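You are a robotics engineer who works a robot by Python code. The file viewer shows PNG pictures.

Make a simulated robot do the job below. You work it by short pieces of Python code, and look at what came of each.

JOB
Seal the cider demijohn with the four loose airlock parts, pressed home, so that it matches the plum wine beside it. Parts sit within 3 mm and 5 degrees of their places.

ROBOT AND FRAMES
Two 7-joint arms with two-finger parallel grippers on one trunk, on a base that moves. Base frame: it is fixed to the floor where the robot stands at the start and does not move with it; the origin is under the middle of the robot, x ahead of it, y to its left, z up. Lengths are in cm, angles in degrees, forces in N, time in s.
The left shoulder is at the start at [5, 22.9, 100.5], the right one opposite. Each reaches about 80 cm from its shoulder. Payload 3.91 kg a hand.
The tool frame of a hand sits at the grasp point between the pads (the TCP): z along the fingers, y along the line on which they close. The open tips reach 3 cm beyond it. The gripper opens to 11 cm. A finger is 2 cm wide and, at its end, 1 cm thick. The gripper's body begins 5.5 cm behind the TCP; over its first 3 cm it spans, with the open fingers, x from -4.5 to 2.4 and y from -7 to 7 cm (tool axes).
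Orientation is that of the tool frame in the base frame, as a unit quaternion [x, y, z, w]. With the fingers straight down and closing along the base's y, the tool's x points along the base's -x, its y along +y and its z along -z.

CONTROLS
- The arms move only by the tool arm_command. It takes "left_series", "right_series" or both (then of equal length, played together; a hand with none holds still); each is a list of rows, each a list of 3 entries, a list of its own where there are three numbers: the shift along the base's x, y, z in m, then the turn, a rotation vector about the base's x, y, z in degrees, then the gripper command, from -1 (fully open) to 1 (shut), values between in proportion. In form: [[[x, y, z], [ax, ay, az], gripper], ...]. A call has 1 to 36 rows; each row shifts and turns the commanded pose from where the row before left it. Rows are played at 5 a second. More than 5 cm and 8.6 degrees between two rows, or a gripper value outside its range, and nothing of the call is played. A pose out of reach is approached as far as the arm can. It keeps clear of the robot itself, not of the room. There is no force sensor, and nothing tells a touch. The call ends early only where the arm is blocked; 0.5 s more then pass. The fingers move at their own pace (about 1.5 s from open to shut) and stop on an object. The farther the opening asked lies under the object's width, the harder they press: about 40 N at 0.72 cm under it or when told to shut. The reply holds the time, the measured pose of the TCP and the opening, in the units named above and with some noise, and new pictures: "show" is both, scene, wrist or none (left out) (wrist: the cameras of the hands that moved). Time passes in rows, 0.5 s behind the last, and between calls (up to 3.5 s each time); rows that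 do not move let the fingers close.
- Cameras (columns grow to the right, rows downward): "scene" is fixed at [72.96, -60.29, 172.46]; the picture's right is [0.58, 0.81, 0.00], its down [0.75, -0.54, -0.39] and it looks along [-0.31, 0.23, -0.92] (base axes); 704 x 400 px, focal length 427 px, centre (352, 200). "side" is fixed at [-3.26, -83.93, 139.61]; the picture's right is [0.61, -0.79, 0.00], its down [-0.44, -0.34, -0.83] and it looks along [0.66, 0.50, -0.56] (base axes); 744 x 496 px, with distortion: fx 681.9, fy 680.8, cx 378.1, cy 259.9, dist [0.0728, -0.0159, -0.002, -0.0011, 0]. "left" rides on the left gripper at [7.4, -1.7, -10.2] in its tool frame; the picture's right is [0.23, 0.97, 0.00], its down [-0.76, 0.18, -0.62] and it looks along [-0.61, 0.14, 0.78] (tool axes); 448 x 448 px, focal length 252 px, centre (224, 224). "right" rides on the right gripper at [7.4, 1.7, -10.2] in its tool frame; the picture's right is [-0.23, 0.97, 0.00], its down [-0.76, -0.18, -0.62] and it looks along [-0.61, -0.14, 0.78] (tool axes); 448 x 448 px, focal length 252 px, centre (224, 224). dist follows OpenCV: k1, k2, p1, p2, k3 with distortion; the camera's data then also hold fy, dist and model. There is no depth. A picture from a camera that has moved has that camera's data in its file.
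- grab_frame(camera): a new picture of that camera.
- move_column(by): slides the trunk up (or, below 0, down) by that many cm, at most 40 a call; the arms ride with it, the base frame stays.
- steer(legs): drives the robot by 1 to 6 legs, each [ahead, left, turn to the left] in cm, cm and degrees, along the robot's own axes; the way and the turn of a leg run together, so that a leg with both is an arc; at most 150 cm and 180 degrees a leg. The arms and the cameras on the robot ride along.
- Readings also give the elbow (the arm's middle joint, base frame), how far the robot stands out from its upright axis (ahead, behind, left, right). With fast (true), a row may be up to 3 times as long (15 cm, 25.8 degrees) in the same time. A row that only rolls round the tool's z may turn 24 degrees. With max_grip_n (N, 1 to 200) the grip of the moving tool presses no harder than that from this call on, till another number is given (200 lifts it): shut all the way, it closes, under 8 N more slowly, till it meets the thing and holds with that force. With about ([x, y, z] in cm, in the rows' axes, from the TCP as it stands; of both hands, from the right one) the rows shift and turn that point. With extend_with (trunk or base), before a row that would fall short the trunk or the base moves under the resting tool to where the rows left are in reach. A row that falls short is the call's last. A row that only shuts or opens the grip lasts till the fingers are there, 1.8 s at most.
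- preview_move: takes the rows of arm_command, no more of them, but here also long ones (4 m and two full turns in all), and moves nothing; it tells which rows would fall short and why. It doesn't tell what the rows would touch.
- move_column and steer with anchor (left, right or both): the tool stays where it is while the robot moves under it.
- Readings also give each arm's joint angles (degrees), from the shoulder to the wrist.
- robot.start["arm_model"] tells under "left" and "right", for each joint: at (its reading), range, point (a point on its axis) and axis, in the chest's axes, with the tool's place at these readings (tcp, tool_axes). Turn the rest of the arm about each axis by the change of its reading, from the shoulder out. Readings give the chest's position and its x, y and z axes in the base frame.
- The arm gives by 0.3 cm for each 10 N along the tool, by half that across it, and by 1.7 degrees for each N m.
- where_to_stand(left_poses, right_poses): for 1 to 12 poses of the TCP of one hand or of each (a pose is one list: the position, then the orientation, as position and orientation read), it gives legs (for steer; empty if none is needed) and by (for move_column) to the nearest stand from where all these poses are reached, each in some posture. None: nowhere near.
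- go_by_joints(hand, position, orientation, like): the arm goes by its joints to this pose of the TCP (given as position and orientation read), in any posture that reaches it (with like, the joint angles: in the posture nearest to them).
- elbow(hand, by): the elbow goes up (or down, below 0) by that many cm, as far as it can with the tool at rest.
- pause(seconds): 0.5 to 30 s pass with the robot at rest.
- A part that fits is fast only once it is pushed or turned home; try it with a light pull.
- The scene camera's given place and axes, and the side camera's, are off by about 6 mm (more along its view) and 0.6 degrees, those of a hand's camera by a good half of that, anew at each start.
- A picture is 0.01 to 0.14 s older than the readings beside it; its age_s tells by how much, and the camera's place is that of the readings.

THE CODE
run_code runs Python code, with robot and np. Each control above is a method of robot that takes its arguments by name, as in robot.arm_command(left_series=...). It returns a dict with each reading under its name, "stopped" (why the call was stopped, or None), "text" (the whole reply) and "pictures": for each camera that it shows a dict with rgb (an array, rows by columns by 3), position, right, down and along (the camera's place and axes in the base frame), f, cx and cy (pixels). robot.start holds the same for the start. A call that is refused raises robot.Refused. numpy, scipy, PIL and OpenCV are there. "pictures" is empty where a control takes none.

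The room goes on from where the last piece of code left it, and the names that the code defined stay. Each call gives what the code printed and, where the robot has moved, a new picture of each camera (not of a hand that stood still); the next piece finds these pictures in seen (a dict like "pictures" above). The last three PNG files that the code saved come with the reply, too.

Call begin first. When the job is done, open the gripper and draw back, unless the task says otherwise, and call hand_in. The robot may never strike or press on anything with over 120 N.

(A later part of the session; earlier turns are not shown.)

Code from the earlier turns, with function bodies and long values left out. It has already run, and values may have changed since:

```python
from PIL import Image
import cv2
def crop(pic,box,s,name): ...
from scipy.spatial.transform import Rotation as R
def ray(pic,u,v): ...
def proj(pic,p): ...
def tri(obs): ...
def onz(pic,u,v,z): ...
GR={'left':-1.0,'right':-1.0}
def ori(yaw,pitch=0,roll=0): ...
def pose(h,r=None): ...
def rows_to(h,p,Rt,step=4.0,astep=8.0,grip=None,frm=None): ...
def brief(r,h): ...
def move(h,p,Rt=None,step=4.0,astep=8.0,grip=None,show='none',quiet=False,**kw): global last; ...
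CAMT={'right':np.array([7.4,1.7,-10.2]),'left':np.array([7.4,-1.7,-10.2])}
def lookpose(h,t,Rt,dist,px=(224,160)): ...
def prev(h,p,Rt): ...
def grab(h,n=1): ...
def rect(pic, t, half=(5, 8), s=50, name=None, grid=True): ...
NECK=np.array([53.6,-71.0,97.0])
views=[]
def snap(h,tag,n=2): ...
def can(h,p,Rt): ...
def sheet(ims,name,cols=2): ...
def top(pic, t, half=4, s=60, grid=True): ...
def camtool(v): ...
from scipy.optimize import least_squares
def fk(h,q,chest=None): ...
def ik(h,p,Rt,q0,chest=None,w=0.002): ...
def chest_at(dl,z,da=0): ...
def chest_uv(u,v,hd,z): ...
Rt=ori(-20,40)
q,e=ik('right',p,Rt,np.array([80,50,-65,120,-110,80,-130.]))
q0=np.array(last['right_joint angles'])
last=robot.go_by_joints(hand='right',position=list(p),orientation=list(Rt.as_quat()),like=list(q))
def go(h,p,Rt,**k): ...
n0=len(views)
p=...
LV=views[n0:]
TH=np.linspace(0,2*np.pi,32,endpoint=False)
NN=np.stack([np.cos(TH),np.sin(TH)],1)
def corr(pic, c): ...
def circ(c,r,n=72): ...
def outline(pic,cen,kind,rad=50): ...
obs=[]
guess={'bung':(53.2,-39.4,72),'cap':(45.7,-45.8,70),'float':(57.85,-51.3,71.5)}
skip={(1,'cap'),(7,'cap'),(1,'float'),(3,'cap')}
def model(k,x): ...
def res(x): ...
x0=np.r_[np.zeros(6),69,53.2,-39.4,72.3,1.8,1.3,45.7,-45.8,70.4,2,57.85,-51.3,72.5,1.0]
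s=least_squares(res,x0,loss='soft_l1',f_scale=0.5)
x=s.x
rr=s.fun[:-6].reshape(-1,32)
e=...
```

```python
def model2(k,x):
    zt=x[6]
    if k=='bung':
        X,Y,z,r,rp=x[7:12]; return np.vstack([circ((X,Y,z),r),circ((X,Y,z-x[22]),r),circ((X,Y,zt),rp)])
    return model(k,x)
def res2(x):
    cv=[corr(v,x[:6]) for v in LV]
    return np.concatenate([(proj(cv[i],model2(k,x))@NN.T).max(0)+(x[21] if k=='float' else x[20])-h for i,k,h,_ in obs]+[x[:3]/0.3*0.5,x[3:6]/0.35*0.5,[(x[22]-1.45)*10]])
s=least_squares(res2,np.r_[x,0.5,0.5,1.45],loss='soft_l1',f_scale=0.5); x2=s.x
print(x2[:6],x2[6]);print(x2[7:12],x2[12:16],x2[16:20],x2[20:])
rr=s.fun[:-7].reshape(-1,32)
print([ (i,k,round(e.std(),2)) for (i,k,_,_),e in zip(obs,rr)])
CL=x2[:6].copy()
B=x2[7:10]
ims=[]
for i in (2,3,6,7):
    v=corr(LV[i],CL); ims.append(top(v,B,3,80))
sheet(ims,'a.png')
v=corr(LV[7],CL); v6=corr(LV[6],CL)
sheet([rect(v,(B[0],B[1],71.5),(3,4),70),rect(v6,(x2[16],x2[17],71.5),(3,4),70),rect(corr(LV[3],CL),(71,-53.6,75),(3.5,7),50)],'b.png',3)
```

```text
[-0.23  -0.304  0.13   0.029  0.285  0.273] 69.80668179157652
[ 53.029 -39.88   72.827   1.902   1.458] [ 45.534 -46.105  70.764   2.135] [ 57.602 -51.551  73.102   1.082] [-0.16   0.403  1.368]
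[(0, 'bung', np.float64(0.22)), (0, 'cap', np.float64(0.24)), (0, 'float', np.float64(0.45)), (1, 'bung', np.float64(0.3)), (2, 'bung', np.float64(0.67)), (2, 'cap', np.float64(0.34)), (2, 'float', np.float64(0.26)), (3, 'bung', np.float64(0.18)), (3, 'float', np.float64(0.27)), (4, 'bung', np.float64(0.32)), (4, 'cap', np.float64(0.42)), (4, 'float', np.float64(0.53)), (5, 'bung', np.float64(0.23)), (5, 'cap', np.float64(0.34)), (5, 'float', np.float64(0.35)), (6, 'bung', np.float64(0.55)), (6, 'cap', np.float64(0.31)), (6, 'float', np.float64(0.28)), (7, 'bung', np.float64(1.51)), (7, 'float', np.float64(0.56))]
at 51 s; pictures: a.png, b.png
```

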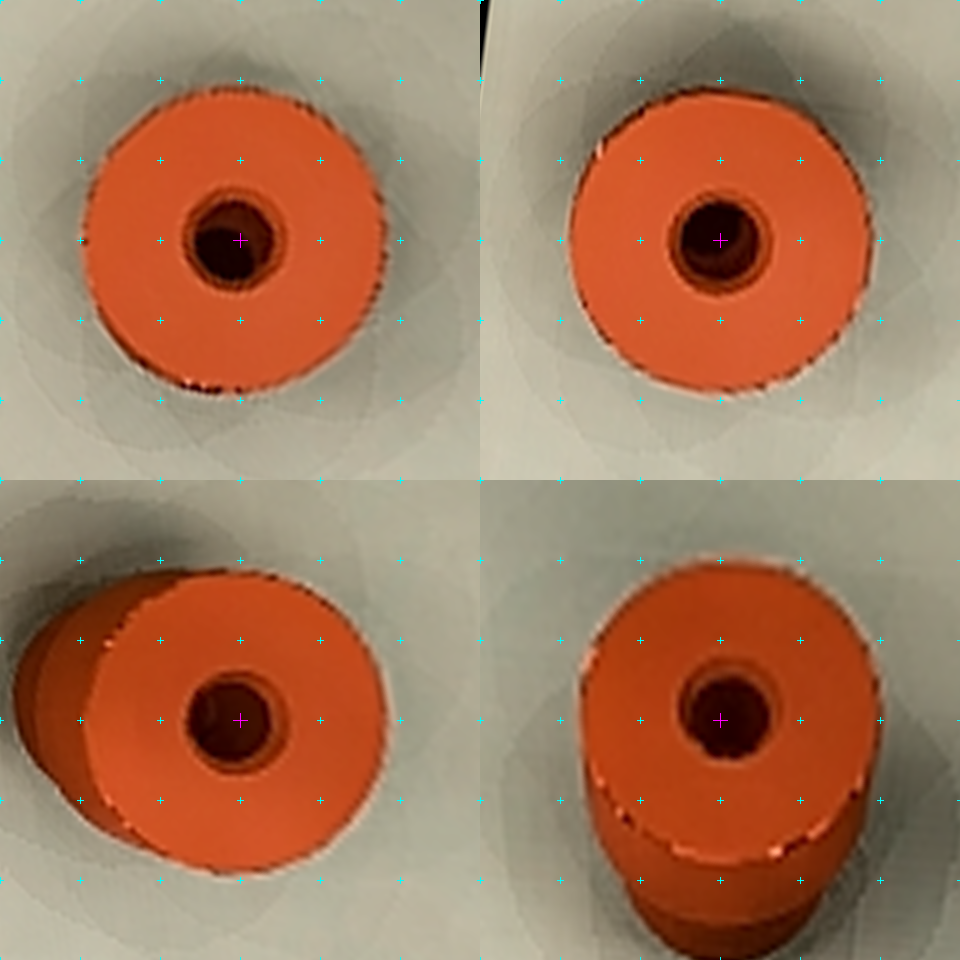

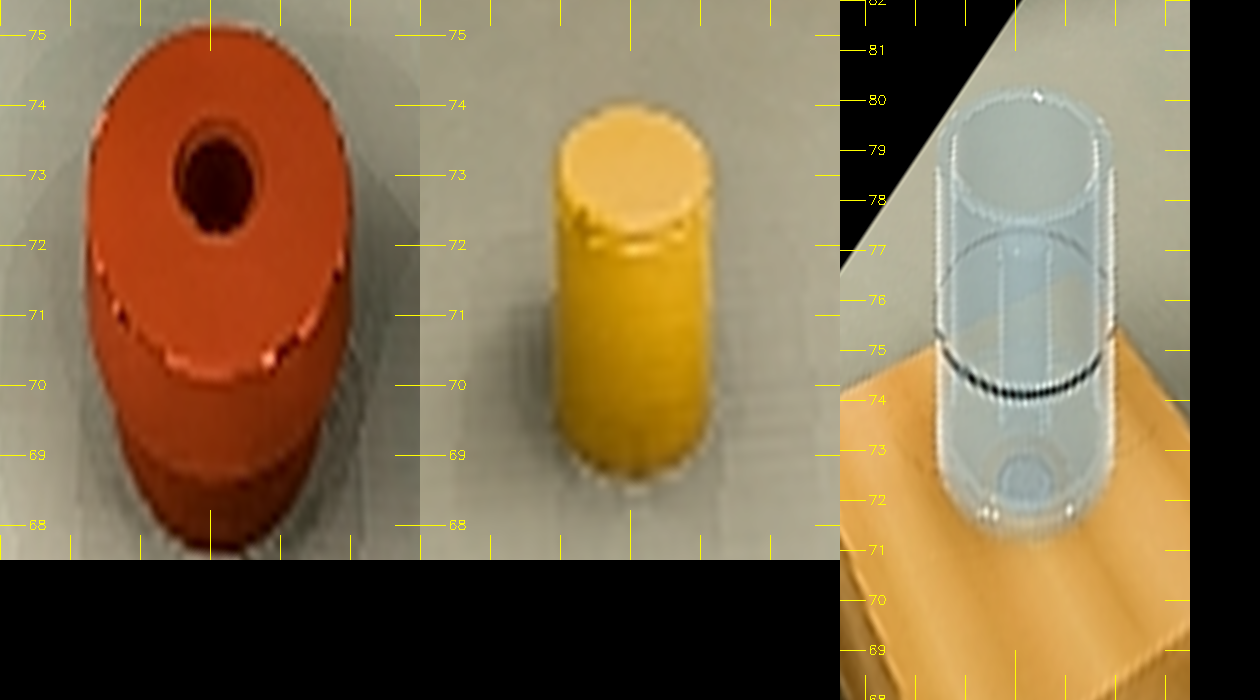

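```python
go('left',(56,-44,100),ori(-60))
go('left',(55,-55,108),ori(-80))
n1=len(views)
for yaw,dz in [(-50,7),(-95,7),(-140,7),(-95,12)]:
    r=go('left',NECK+[-0.3,-0.2,dz],ori(yaw))
    if r: snap('left','neck%d'%yaw); print('   elbow',r['left_elbow'])
NV=views[n1:]
NECK=np.array([53.3,-71.2,97.2])
sheet([top(corr(v,CL),NECK,3,80) for v in NV],'a.png')
def grip(h,g,n=0,**k):
    global last
    GR[h]=g
    last=robot.arm_command(**{h+'_series':[[[0,0,0],[0,0,0],g]]*(1+n)},**k); print(h,'opening',last[h+'_opening'],last['stopped']); return last
def gv(w): return 1-2*w/11.0
ims=[]
for w in (11,4):
    grip('left',gv(w)); v=snap('left','fing'); vc=corr(v,CL); im=cv2.resize(v['rgb'][100:300,60:400],None,fx=3,fy=3,interpolation=cv2.INTER_CUBIC)
    w=last['left_opening']
    for sy in (-1,1):
        for X,Z in [(1,3),(-1,3),(1,0),(-1,0)]:
            u,vv=proj(vc,v['tcp']+v['Q'].apply([X,sy*w/2,Z])); cv2.drawMarker(im,(int((u-60)*3),int((vv-100)*3)),(255,0,255),cv2.MARKER_CROSS,10,1)
    ims.append(im)
sheet(ims,'b.png',1)
```

```text
left t 52.8 pos [ 55.87 -44.08 100.01] q [0.5, 0.866, -0.003, 0.0] open 10.98 J [109.5, 57.8, -99.5, 120.6, 102.6, -90.5, 36.3] stopped None
left t 54.1 pos [ 54.93 -54.99 108.02] q [0.645, 0.764, 0.002, 0.001] open 10.98 J [113.5, 35.0, -93.2, 100.0, 110.6, -97.0, 19.8] stopped None
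left t 55.6 pos [ 53.33 -71.02 103.81] q [0.419, 0.908, 0.001, 0.0] open 10.98 J [107.1, 5.2, -97.2, 66.3, 107.8, -92.1, 45.1] stopped None
   elbow [53.94, -41.04, 121.13]
left t 57.3 pos [ 53.41 -71.35 104.31] q [0.738, 0.674, 0.001, 0.001] open 10.98 J [105.9, 4.8, -94.6, 65.2, 105.7, -93.8, -0.5] stopped None
   elbow [53.59, -41.48, 120.89]
left t 59.0 pos [ 53.34 -71.14 103.99] q [0.94, 0.342, 0.0, 0.0] open 10.98 J [103.7, 5.4, -91.3, 66.1, 102.5, -95.5, -44.6] stopped None
   elbow [54.42, -41.19, 119.97]
left t 60.6 pos [ 53.35 -71.37 109.05] q [0.737, 0.676, -0.001, -0.001] open 10.98 J [109.8, 3.4, -92.5, 61.0, 108.3, -98.4, -2.0] stopped None
   elbow [53.0, -41.58, 123.03]
left opening 10.98 None
left opening 3.93 None
at 62 s; pictures: scene, left, side, a.png, b.png
```

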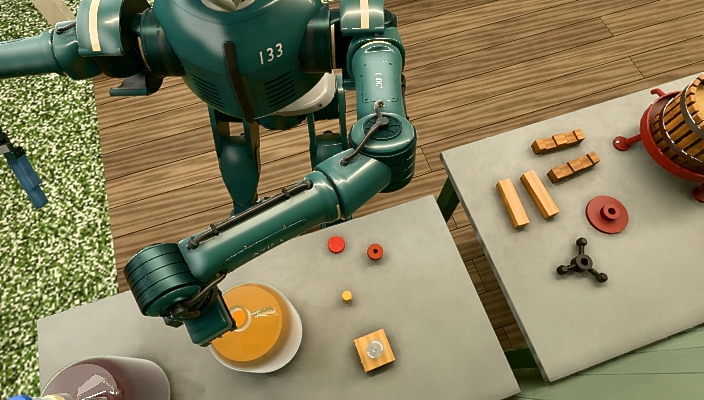

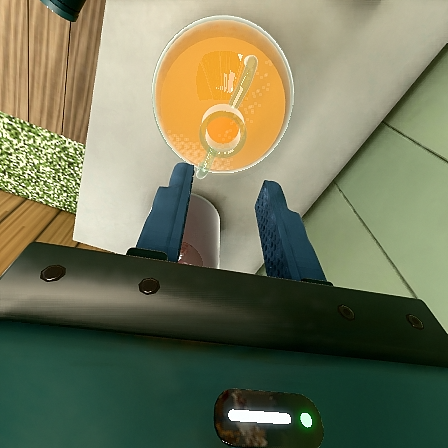

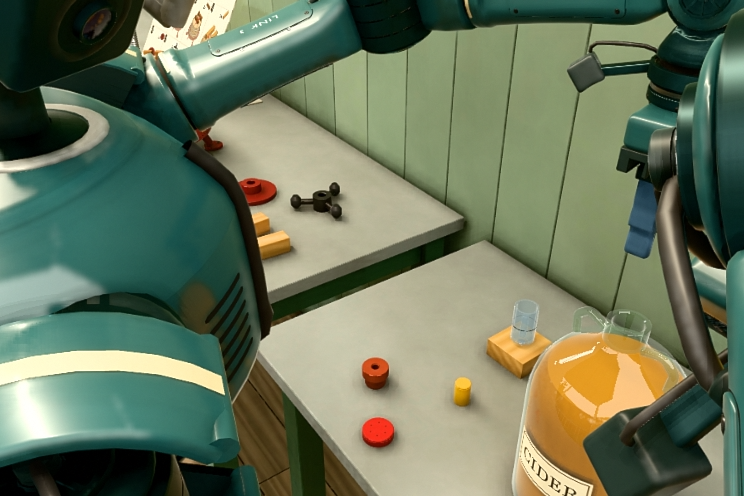

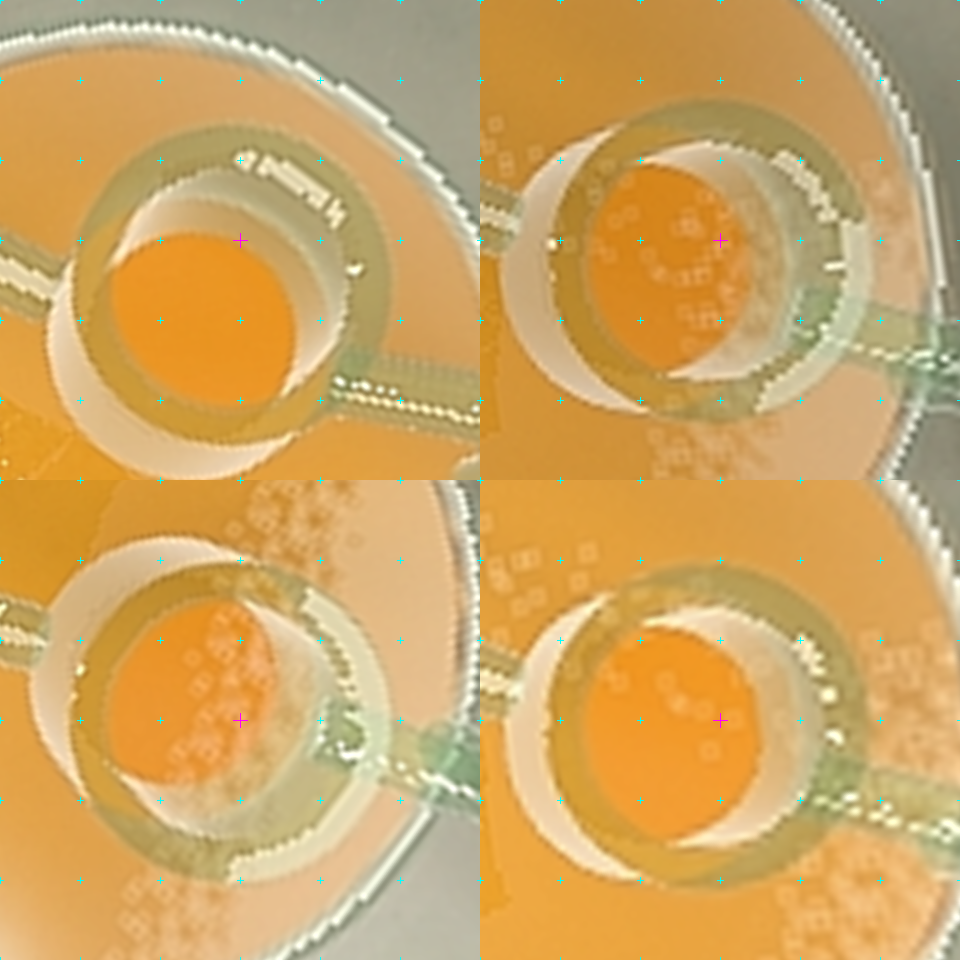

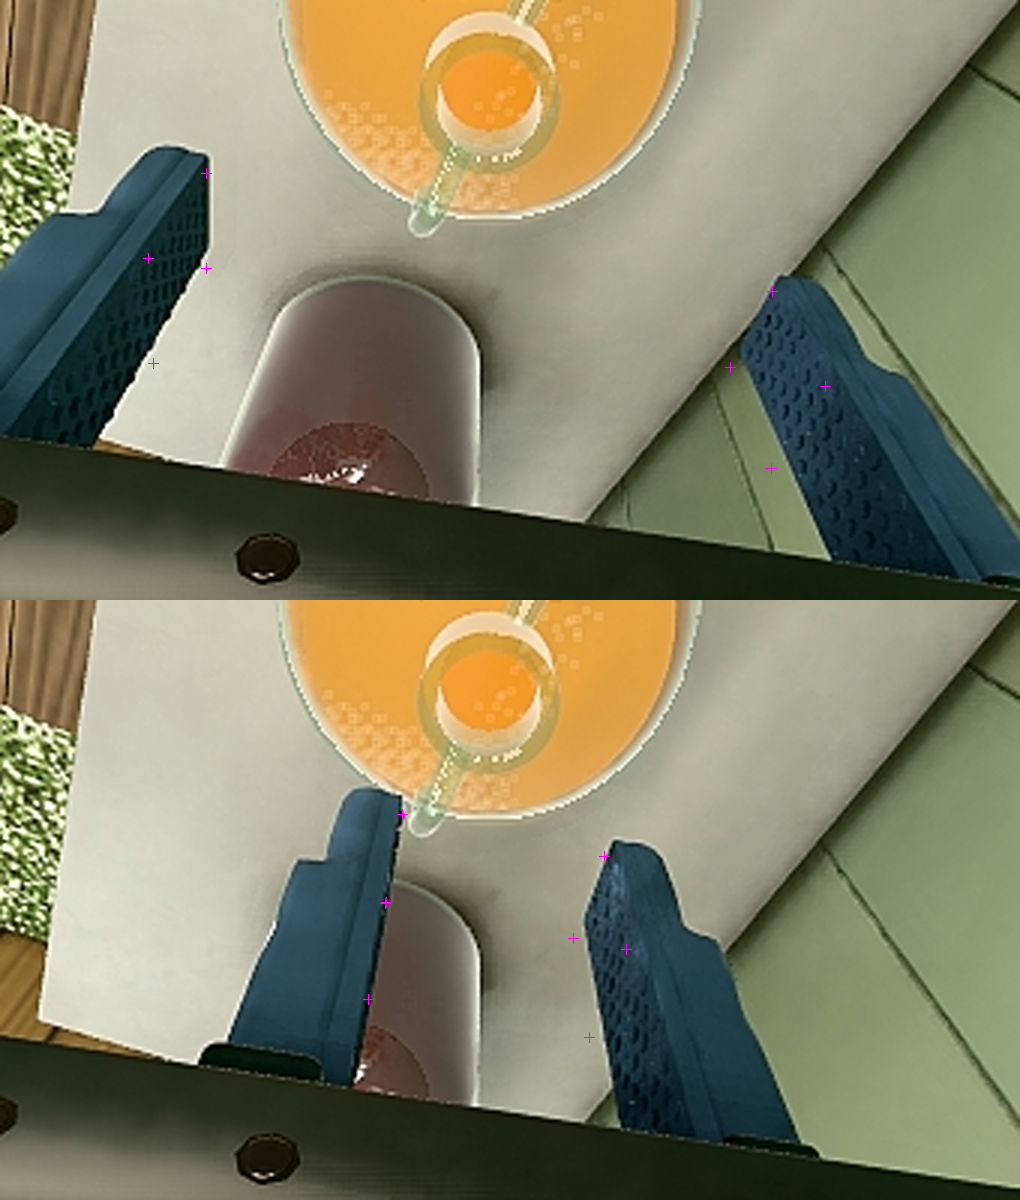

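```python
def rel(h,d=(0,0,0),rv=(0,0,0),n=1,hold=0,**k):
    global last
    rows=[[list(np.array(d,float)/n/100),list(np.array(rv,float)/n),GR[h]]]*n+[[[0,0,0],[0,0,0],GR[h]]]*hold
    last=robot.arm_command(**{h+'_series':rows},**k)
    if last['stopped']: print('STOPPED',last['stopped'])
    return last
T=[]
def shift(a,b,box=(150,10,300,160)):
    f=lambda v:cv2.cvtColor(v['rgb'],cv2.COLOR_RGB2GRAY)[box[1]:box[3],box[0]:box[2]].astype(np.float32)
    w=np.eye(2,3,dtype=np.float32); cv2.findTransformECC(f(a),f(b),w,cv2.MOTION_TRANSLATION,(3,100,1e-6),None,5); return w[:,2]
T.append(snap('left','t'))
for d in [(2,0,0),(-2,0,0),(0,2,0),(0,-2,0),(0,0,2),(0,0,3),(0,0,0)]:
    rel('left',d,hold=1); rel('left',-np.array(d),hold=2); T.append(snap('left','t'))
pt=np.array([53.2,-71.2,92])
for v in T:
    tc=dict(v); 
    print('tcp',v['tcp'],(v['Q']*T[0]['Q'].inv()).as_rotvec(degrees=True),'cam',v['position'],'pred',proj(v,pt)-proj(T[0],pt),'seen',shift(T[0],v))
```

```text
tcp [ 53.35 -71.34 109.07] [0. 0. 0.] cam [ 52.41 -63.7  119.16] pred [0. 0.] seen [0. 0.]
tcp [ 53.28 -71.32 109.02] [ 0.    -0.     0.084] cam [ 52.43 -63.7  119.17] pred [-0.381 -0.206] seen [-0.411 -0.335]
tcp [ 53.35 -71.11 108.91] [ 0.014  0.324 -0.077] cam [ 52.4  -63.6  119.08] pred [0.843 1.658] seen [-0.342  1.908]
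tcp [ 53.33 -71.26 108.84] [0.007 0.162 0.   ] cam [ 52.38 -63.65 119.06] pred [0.788 1.065] seen [-0.219  1.171]
tcp [ 53.36 -71.27 109.05] [-0.077  0.084 -0.077] cam [ 52.3  -63.64 119.33] pred [ 1.459 -0.065] seen [-0.354 -0.305]
tcp [ 53.35 -71.24 108.98] [0.007 0.162 0.   ] cam [ 52.42 -63.82 119.09] pred [ 0.902 -0.9  ] seen [-0.646 -0.419]
tcp [ 53.52 -71.41 108.98] [0.007 0.162 0.   ] cam [ 52.57 -63.84 119.28] pred [-0.59  -1.827] seen [-1.429 -1.663]
tcp [ 53.52 -71.4  109.01] [0.007 0.162 0.   ] cam [ 52.56 -63.84 119.31] pred [-0.497 -2.004] seen [-1.411 -1.714]
at 72 s; pictures: scene, side
```

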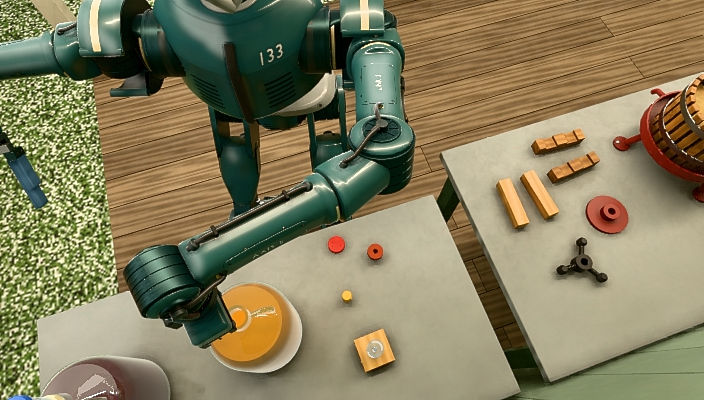

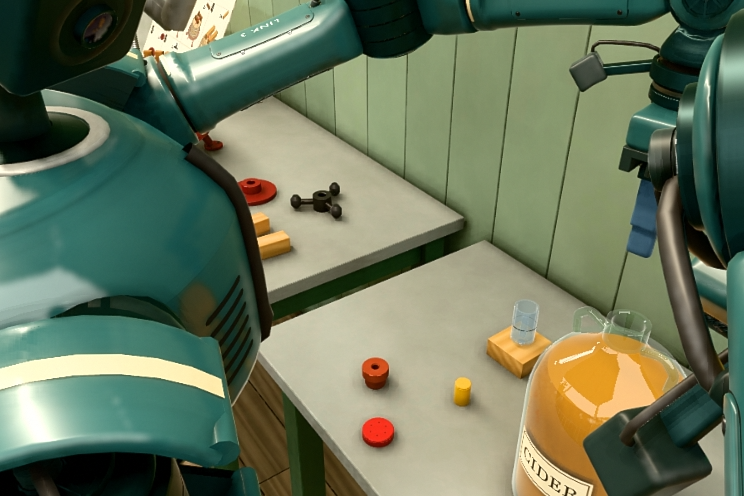

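```python
def Mcam(v):
    M=np.stack([v['right'],v['down'],v['along']],1); u_,_,vt=np.linalg.svd(M); return R.from_matrix(u_@vt)
def nominal(h):
    vs=[v for v in views if v['h']==h]
    return np.mean([v['Q'].inv().apply(v['position']-v['tcp']) for v in vs],0),R.concatenate([v['Q'].inv()*Mcam(v) for v in vs]).mean()
NOM={h:nominal(h) for h in ('left','right')}; print(NOM['left'][0],NOM['right'][0])
def setcam(v,p,Q):
    o=dict(v); o['position']=p; o['right'],o['down'],o['along']=Q.as_matrix().T; return o
def fuse(v):
    t,Qc=NOM[v['h']]
    return setcam(v,(v['position']+v['tcp']+v['Q'].apply(t))/2,R.concatenate([Mcam(v),v['Q']*Qc]).mean())
TOOLV=setcam(LV[0],*NOM['left'])
fo=[((1,-5.49,3),(129.0,151.7)),((-1,-5.49,3),(129.7,183.3)),((1,5.49,3),(319.7,192.3)),((-1,5.49,3),(307,216.7)),((1,-1.965,3),(193.7,165.7)),((1,1.965,3),(264,180.7)),((-1,1.965,3),(255,207.3))]
nc=[(231,283),(232,261),(231,242),(228,246)]
no=[proj(corr(v,CL),NECK+[(240-b)/80,(240-a)/80,0]) for v,(a,b) in zip(NV,nc)]
LF=[fuse(v) for v in LV]; NF=[fuse(v) for v in NV]
def res3(x,wf):
    c=x[:6]; nz=x[26:].reshape(-1,6)
    cv=[corr(v,c+nz[i]) for i,v in enumerate(LF)]; cn=[corr(v,c+nz[8+i]) for i,v in enumerate(NF)]; ct=corr(TOOLV,c)
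    return np.concatenate([((proj(cv[i],model2(k,x))@NN.T).max(0)+(x[21] if k=='float' else x[20])-h)/0.3/3 for i,k,h,_ in obs]
      +[(proj(v,x[23:26])-o)/0.5 for v,o in zip(cn,no)]+[wf*(proj(ct,np.array(a,float))-b)/1.0 for a,b in fo]
      +[c[:3]/0.25,c[3:6]/0.3,[(x[22]-1.45)/0.05],(nz/[.07,.07,.07,.1,.1,.1]).ravel()])
for wf in (0,1):
    s=least_squares(res3,np.r_[x2,NECK,np.zeros(72)],args=(wf,)); x3=s.x
    print('wf',wf,'cost',s.cost,'cam',x3[:6],'table',x3[6]);print(x3[7:12],x3[12:16],x3[16:20],x3[20:23],'neck',x3[23:26])
    print([(proj(corr(TOOLV,x3[:6]),np.array(a,float))-b).round(1) for a,b in fo])
```

```text
[  7.433  -1.69  -10.133] [  7.452   1.795 -10.182]
wf 0 cost 21.971991219126927 cam [-0.227 -0.016 -0.014  0.197  0.244  0.244] table 70.04710899944894
[ 53.065 -39.902  73.103   1.901   1.427] [ 45.573 -46.152  71.046   2.127] [ 57.635 -51.579  73.311   1.081] [-0.148  0.475  1.418] neck [ 53.091 -71.372  96.867]
[array([2.4, 0.7]), array([1.5, 0.9]), array([-1.6, -0.7]), array([-2.8,  0.7]), array([2.2, 0.2]), array([-1.5, -0.8]), array([-2.6,  0.2])]
wf 1 cost 30.64139126695244 cam [-0.22  -0.028  0.256  0.308  0.156  0.319] table 70.05886078321117
[ 53.09  -39.966  73.111   1.877   1.397] [ 45.643 -46.154  71.027   2.106] [ 57.596 -51.548  73.29    1.067] [-0.078  0.521  1.414] neck [ 53.08  -71.375  96.921]
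[array([0.8, 0.2]), array([0.1, 1. ]), array([ 0.3, -0.8]), array([-1.1,  1.1]), array([ 1.9, -0.1]), array([-0.5, -1. ]), array([-1.8,  0.5])]
at 72 s; pictures: none, as the robot has not moved
```

```python
s=least_squares(res3,np.r_[x2,NECK,np.zeros(72)],args=(0,)); x3=s.x; CL=x3[:6].copy()
NECK=x3[23:26].copy(); BUNG=x3[7:10].copy(); CAP=x3[12:15].copy(); FLO=x3[16:19].copy()
go('left',(55,-55,112),ori(-80),grip=gv(7))
def campose(t,yaw,pitch,dist,z):
    Rt=ori(yaw+8,pitch); d=np.array([np.cos(np.radians(yaw)),np.sin(np.radians(yaw)),0]); c=np.array(t)-dist*d; c[2]=z
    return c-Rt.apply(CAMT['right']),Rt
p,Rt=campose(NECK,8,62,25,101); print(p)
q,e=ik('right',p,Rt,np.array(last['right_joint angles'])); print(q.round(),e,fk('right',q)[2][[3,5]])
r=go('right',(36,-79,112),ori(10,55))
r=go('right',p,Rt,step=2.5); print(last['right_elbow'])
RV=snap('right','side0',3)
rect(RV,(NECK[0],NECK[1],101),(6,9),55,'a.png');
```

```text
left t 73.9 pos [ 54.9  -54.86 111.83] q [0.641, 0.767, 0.001, 0.003] open 6.94 J [116.4, 34.1, -90.6, 96.7, 113.4, -101.2, 19.3] stopped None
[ 40.8   -73.045 102.745]
[  60.   63.  -59.  137. -120.   45. -153.] 0.0017162190063112089 [[ -0.454 -92.951 105.408]
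 [ 24.673 -77.668 111.667]]
right t 75.4 pos [ 36.   -78.86 111.88] q [-0.075, 0.883, 0.04, 0.463] open 10.99 J [77.1, 72.8, -51.0, 133.5, -91.3, 59.1, -160.0] stopped None
right t 76.7 pos [ 40.73 -73.07 102.91] q [-0.12, 0.849, 0.07, 0.51] open 10.99 J [63.1, 63.8, -61.8, 136.6, -120.2, 43.1, -152.2] stopped None
[-0.65, -93.1, 106.35]
at 77 s; pictures: scene, right, left, side, a.png
```

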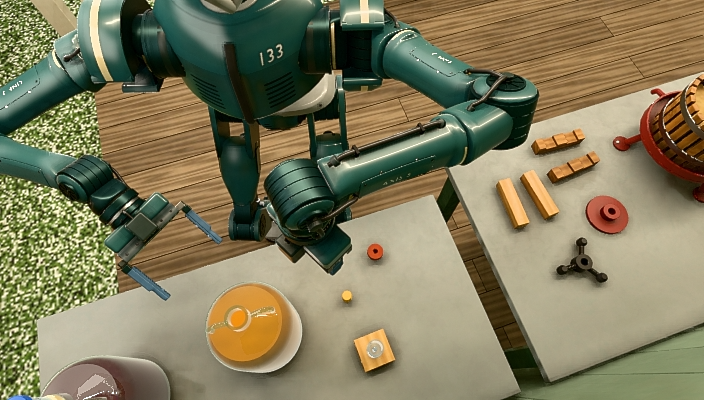

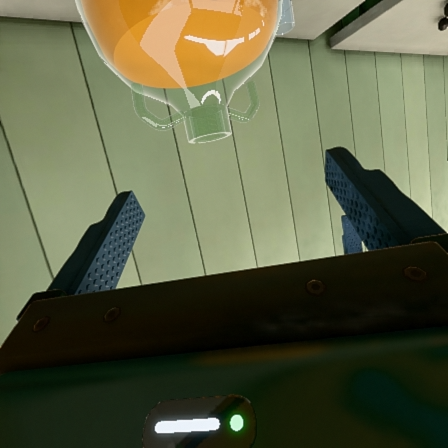

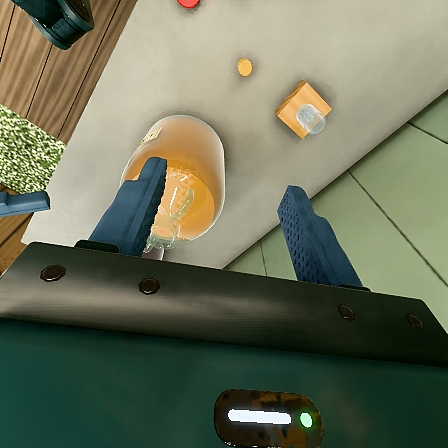

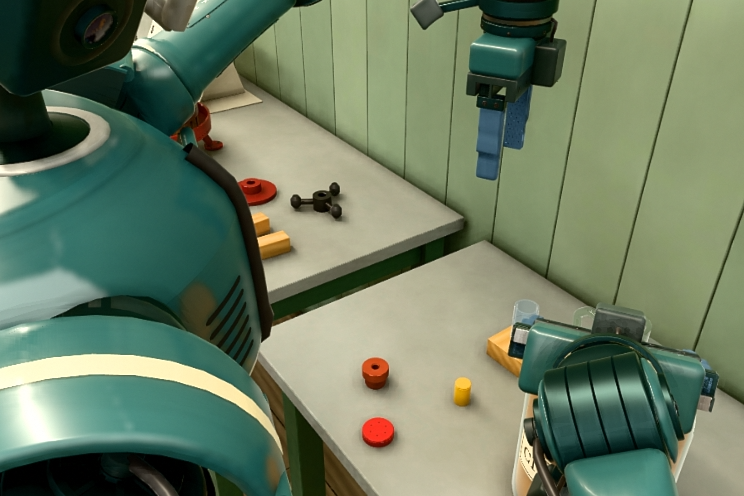

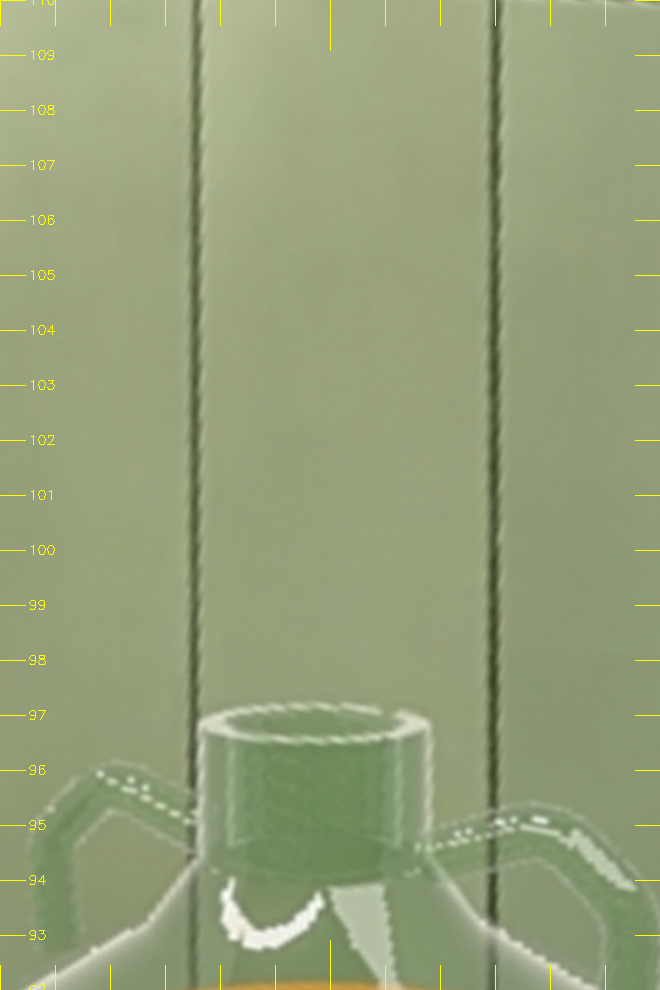

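```python
def tcam(v):
    t,Qc=NOM[v['h']]; return corr(setcam(v,v['tcp']+v['Q'].apply(t),v['Q']*Qc),CL)
YAW=-82; QW=ori(YAW)
go('left',(54,-42,100),QW,grip=gv(6.2))
go('left',(BUNG[0],BUNG[1],82),QW)
go('left',(BUNG[0],BUNG[1],77.5),QW,step=1.5)
v=snap('left','pre'); vc=tcam(v)
print(v['tcp'],(v['Q']*QW.inv()).as_rotvec(degrees=True))
Image.fromarray(top(vc,(v['tcp'][0],v['tcp'][1],BUNG[2]),4,100)).save('a.png')
```

```text
left t 78.2 pos [ 53.81 -42.25  99.91] q [0.657, 0.754, 0.0, 0.001] open 6.16 J [107.5, 61.4, -95.9, 126.5, 102.4, -92.7, 17.2] stopped None
left t 79.8 pos [ 53.04 -39.54  82.26] q [0.656, 0.755, 0.001, 0.0] open 6.16 J [88.4, 63.8, -112.3, 128.2, 74.3, -72.1, 19.4] stopped None
left t 81.1 pos [ 53.21 -39.95  77.6 ] q [0.656, 0.755, 0.001, 0.0] open 6.16 J [82.1, 60.3, -114.1, 123.3, 68.4, -67.0, 20.7] stopped None
[ 53.21 -39.95  77.6 ] [ 0.086 -0.075  0.027]
at 81 s; pictures: scene, left, side, a.png
```

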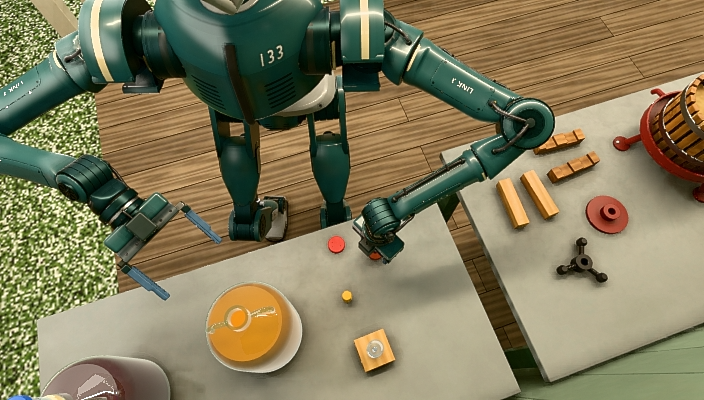

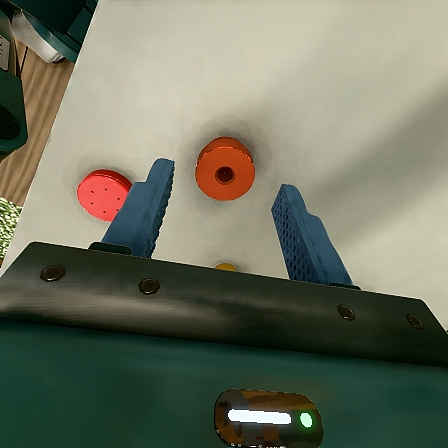

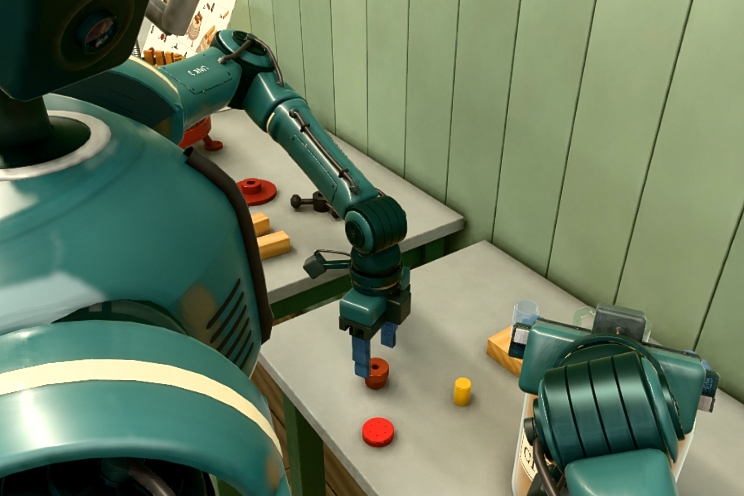

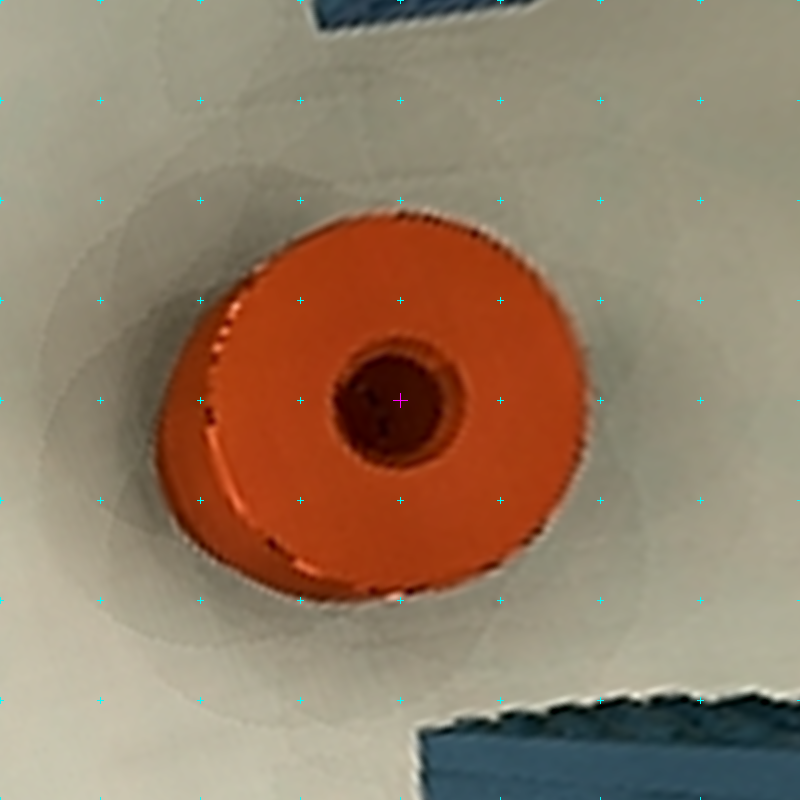

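```python
rel('left',(0,0,-2.7),n=3,hold=1); brief(last,'left')
grip('left',gv(4.4)); 
grip('left',1.0,n=2,max_grip_n=40); brief(last,'left')
v=snap('left','bung_grip'); a=top(tcam(v),(v['tcp'][0],v['tcp'][1],BUNG[2]),3,80); zg=v['tcp'][2]
rel('left',(0,0,4),n=4,hold=1); brief(last,'left')
v=snap('left','bung_lift'); b=top(tcam(v),v['tcp']+[0,0,BUNG[2]-zg],3,80)
sheet([a,b],'a.png')
```

```text
left t 82.1 pos [ 53.2  -40.14  74.65] q [0.656, 0.755, 0.001, 0.0] open 6.16 J [77.1, 57.9, -114.9, 119.0, 64.4, -63.3, 21.2] stopped None
left opening 4.37 None
left opening 3.64 None
left t 83.7 pos [ 53.33 -39.93  74.87] q [0.656, 0.755, -0.005, -0.001] open 3.64 J [77.1, 58.3, -114.8, 119.1, 64.7, -62.8, 20.7] stopped None
left t 84.9 pos [ 53.16 -40.02  78.83] q [0.656, 0.755, -0.005, -0.001] open 3.64 J [81.3, 61.2, -112.2, 123.8, 69.1, -67.8, 19.7] stopped None
at 85 s; pictures: scene, left, side, a.png
```

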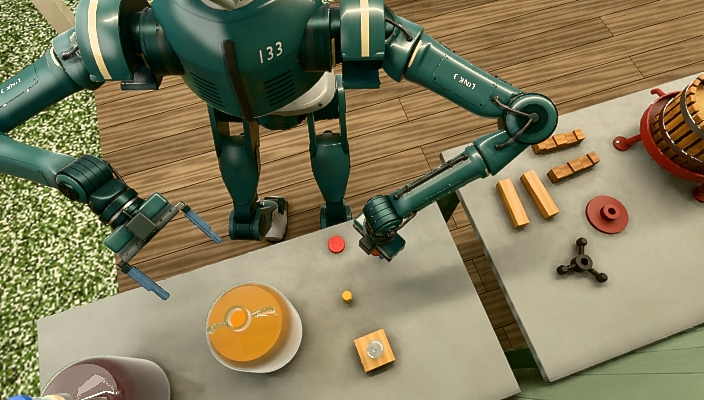

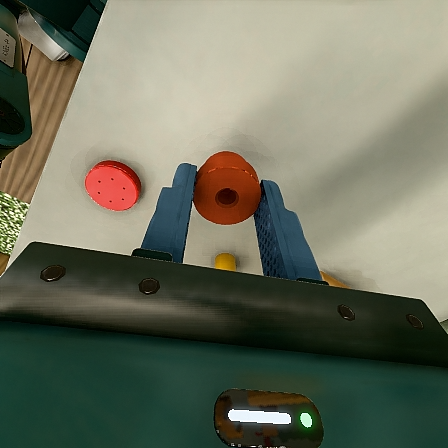

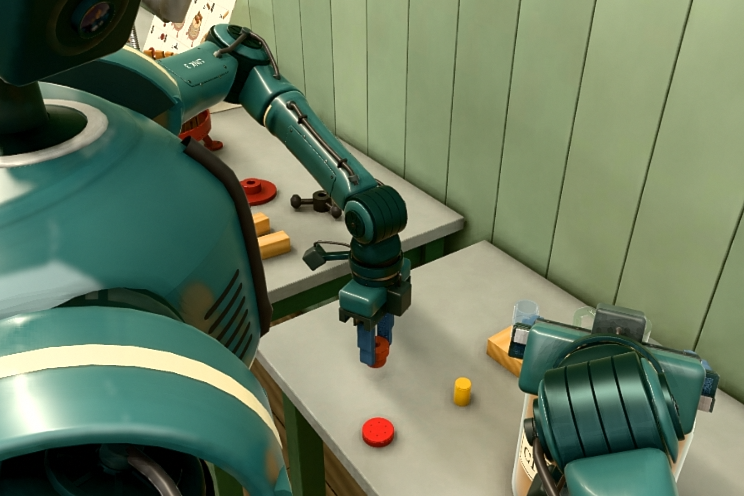

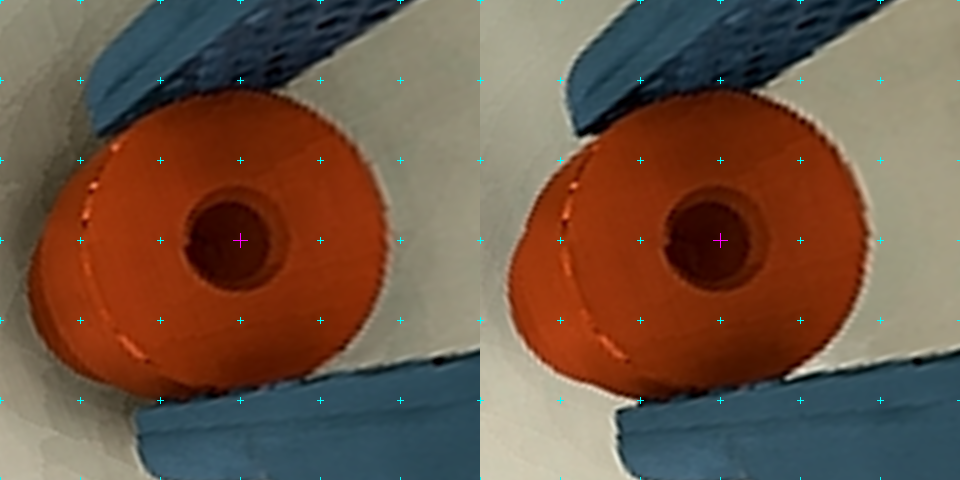

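```python
go('left',(53.5,-42,107),QW)
go('left',(NECK[0],NECK[1],107),QW,step=3)
go('left',(NECK[0],NECK[1],102.7),QW,step=1.5)
RV0=RV
def side(name='a.png',zc=100,half=(4,6),s=80,n=3):
    v=snap('right','side',n); v=setcam(v,RV0['position'],Mcam(RV0))   # the right hand stands still
    t=NECK+0.27*np.array([-np.sin(np.radians(8)),np.cos(np.radians(8)),0]); 
    return v,rect(v,(t[0],t[1],zc),half,s,name)
sv,_=side()
v=snap('left','over'); print(v['tcp'],(v['Q']*QW.inv()).as_rotvec(degrees=True),last['right_position'])
Image.fromarray(top(tcam(v),(v['tcp'][0],v['tcp'][1],NECK[2]),4,100)).save('b.png')
```

```text
left t 87.0 pos [ 53.33 -41.76 107.13] q [0.657, 0.754, 0.0, 0.0] open 3.64 J [114.0, 60.0, -90.0, 123.3, 111.7, -100.6, 17.6] stopped None
left t 89.4 pos [ 53.29 -71.54 106.93] q [0.657, 0.754, 0.0, 0.0] open 3.64 J [107.4, 3.5, -92.7, 62.5, 106.2, -96.7, 11.9] stopped None
left t 90.4 pos [ 52.99 -71.34 102.71] q [0.657, 0.754, 0.0, 0.0] open 3.64 J [104.3, 4.8, -95.5, 66.8, 104.8, -91.8, 13.9] stopped None
[ 52.99 -71.34 102.71] [ 0.     0.    -0.135] [40.64, -73.11, 102.82]
at 90 s; pictures: scene, left, side, a.png, b.png
```

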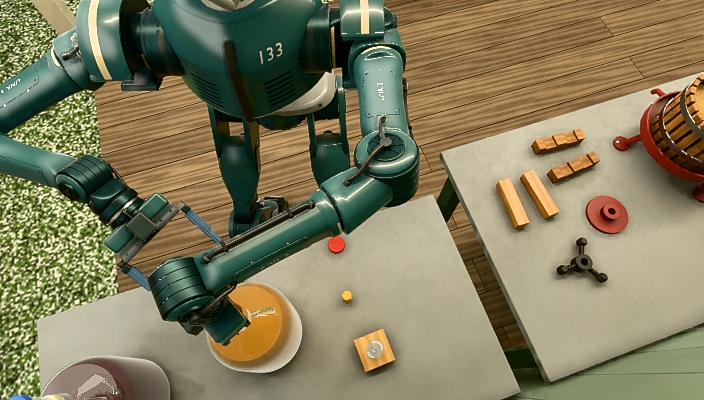

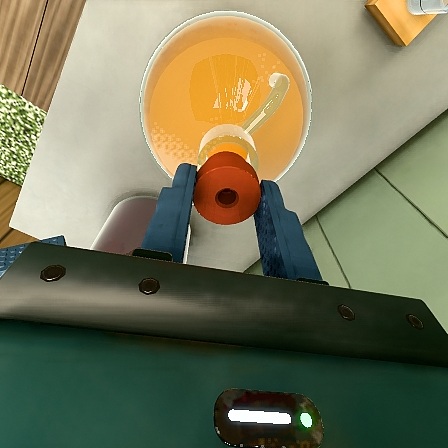

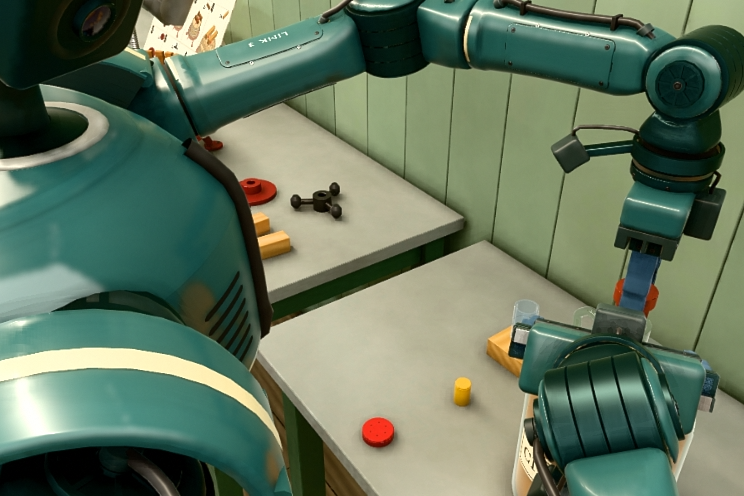

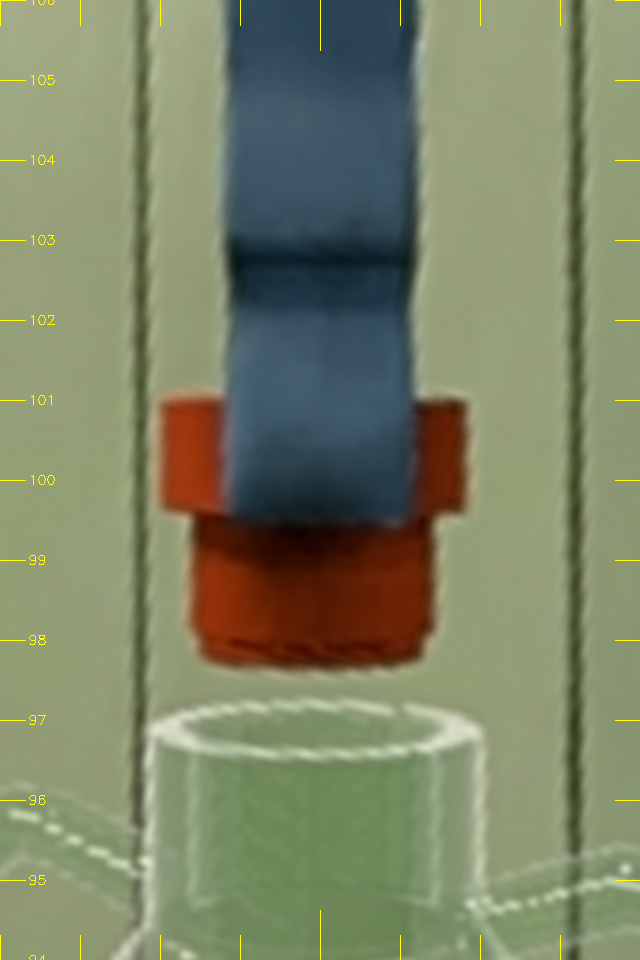

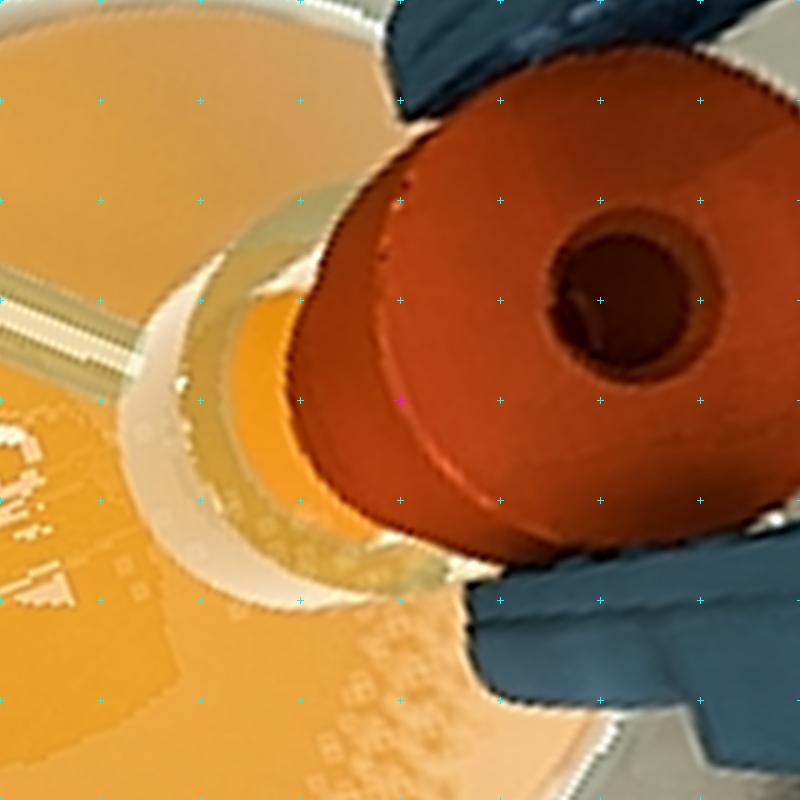

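```python
rel('left',(0.08,0.02,-0.7),n=2,hold=1); brief(last,'left')
_,a=side(None,98.5,(3,4),80)
rel('left',(0,0,-0.7),n=3,hold=1); brief(last,'left')
_,b=side(None,98.5,(3,4),80)
sheet([a,b],'a.png')
```

```text
left t 91.0 pos [ 53.03 -71.51 101.95] q [0.657, 0.754, 0.0, 0.0] open 3.64 J [103.7, 5.2, -95.7, 67.4, 104.3, -91.2, 14.0] stopped None
left t 92.0 pos [ 53.11 -71.5  101.26] q [0.657, 0.754, 0.0, 0.0] open 3.64 J [103.0, 5.2, -95.9, 67.5, 103.8, -90.7, 14.0] stopped None
at 92 s; pictures: scene, left, side, a.png
```

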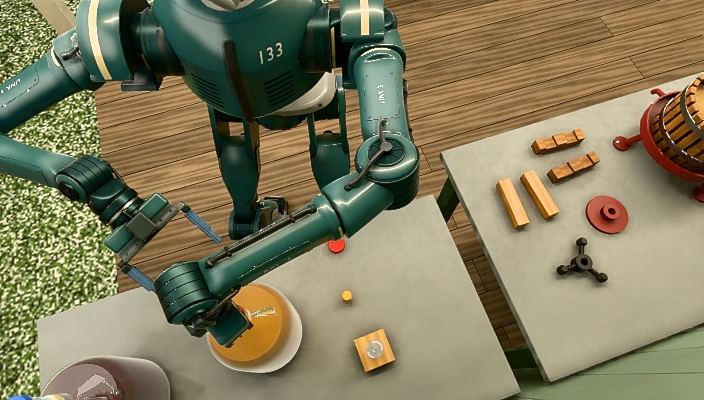

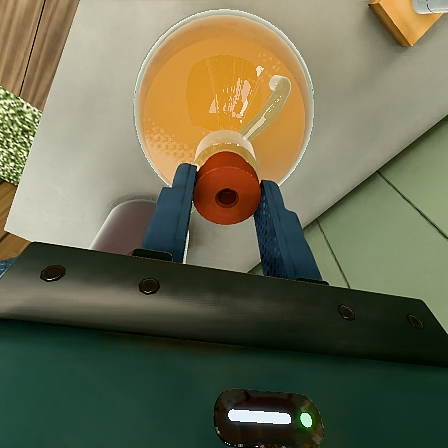

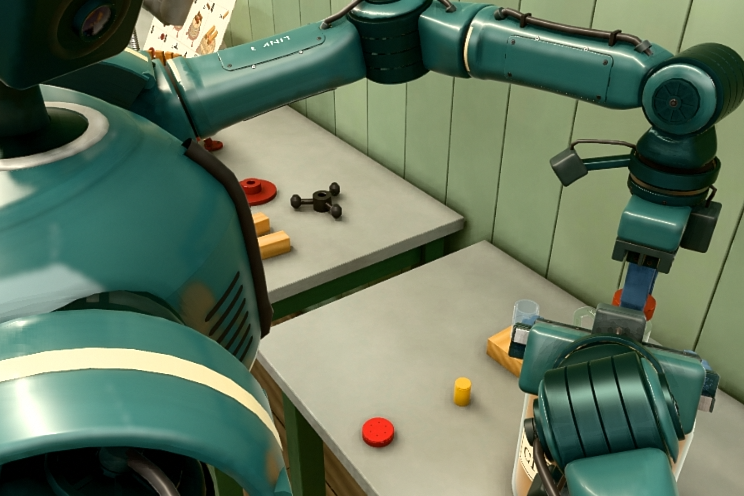

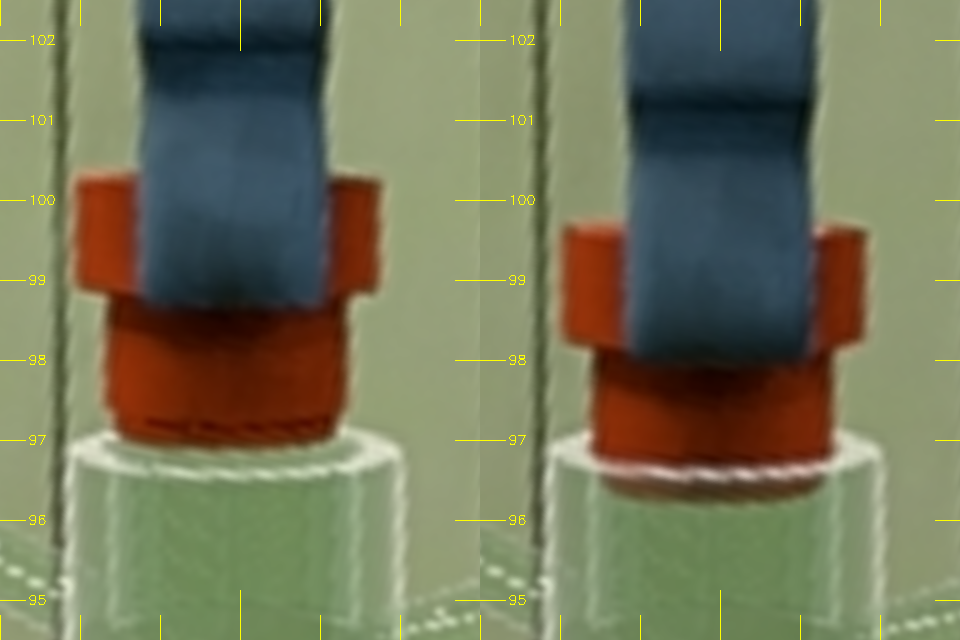

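```python
ims=[]
for dz in (0.7,0.7):
    rel('left',(0,0,-dz),n=3,hold=1); brief(last,'left')
    ims.append(side(None,98,(3,4),80)[1])
sheet(ims,'a.png')
```

```text
left t 92.8 pos [ 53.18 -71.42 100.56] q [0.656, 0.755, 0.004, -0.001] open 3.64 J [102.4, 4.9, -96.3, 67.5, 103.2, -90.4, 14.2] stopped None
left t 93.8 pos [ 53.21 -71.47 100.01] q [0.656, 0.755, 0.003, -0.001] open 3.64 J [101.8, 5.1, -96.5, 67.8, 102.8, -89.8, 14.3] stopped None
at 94 s; pictures: scene, left, side, a.png
```

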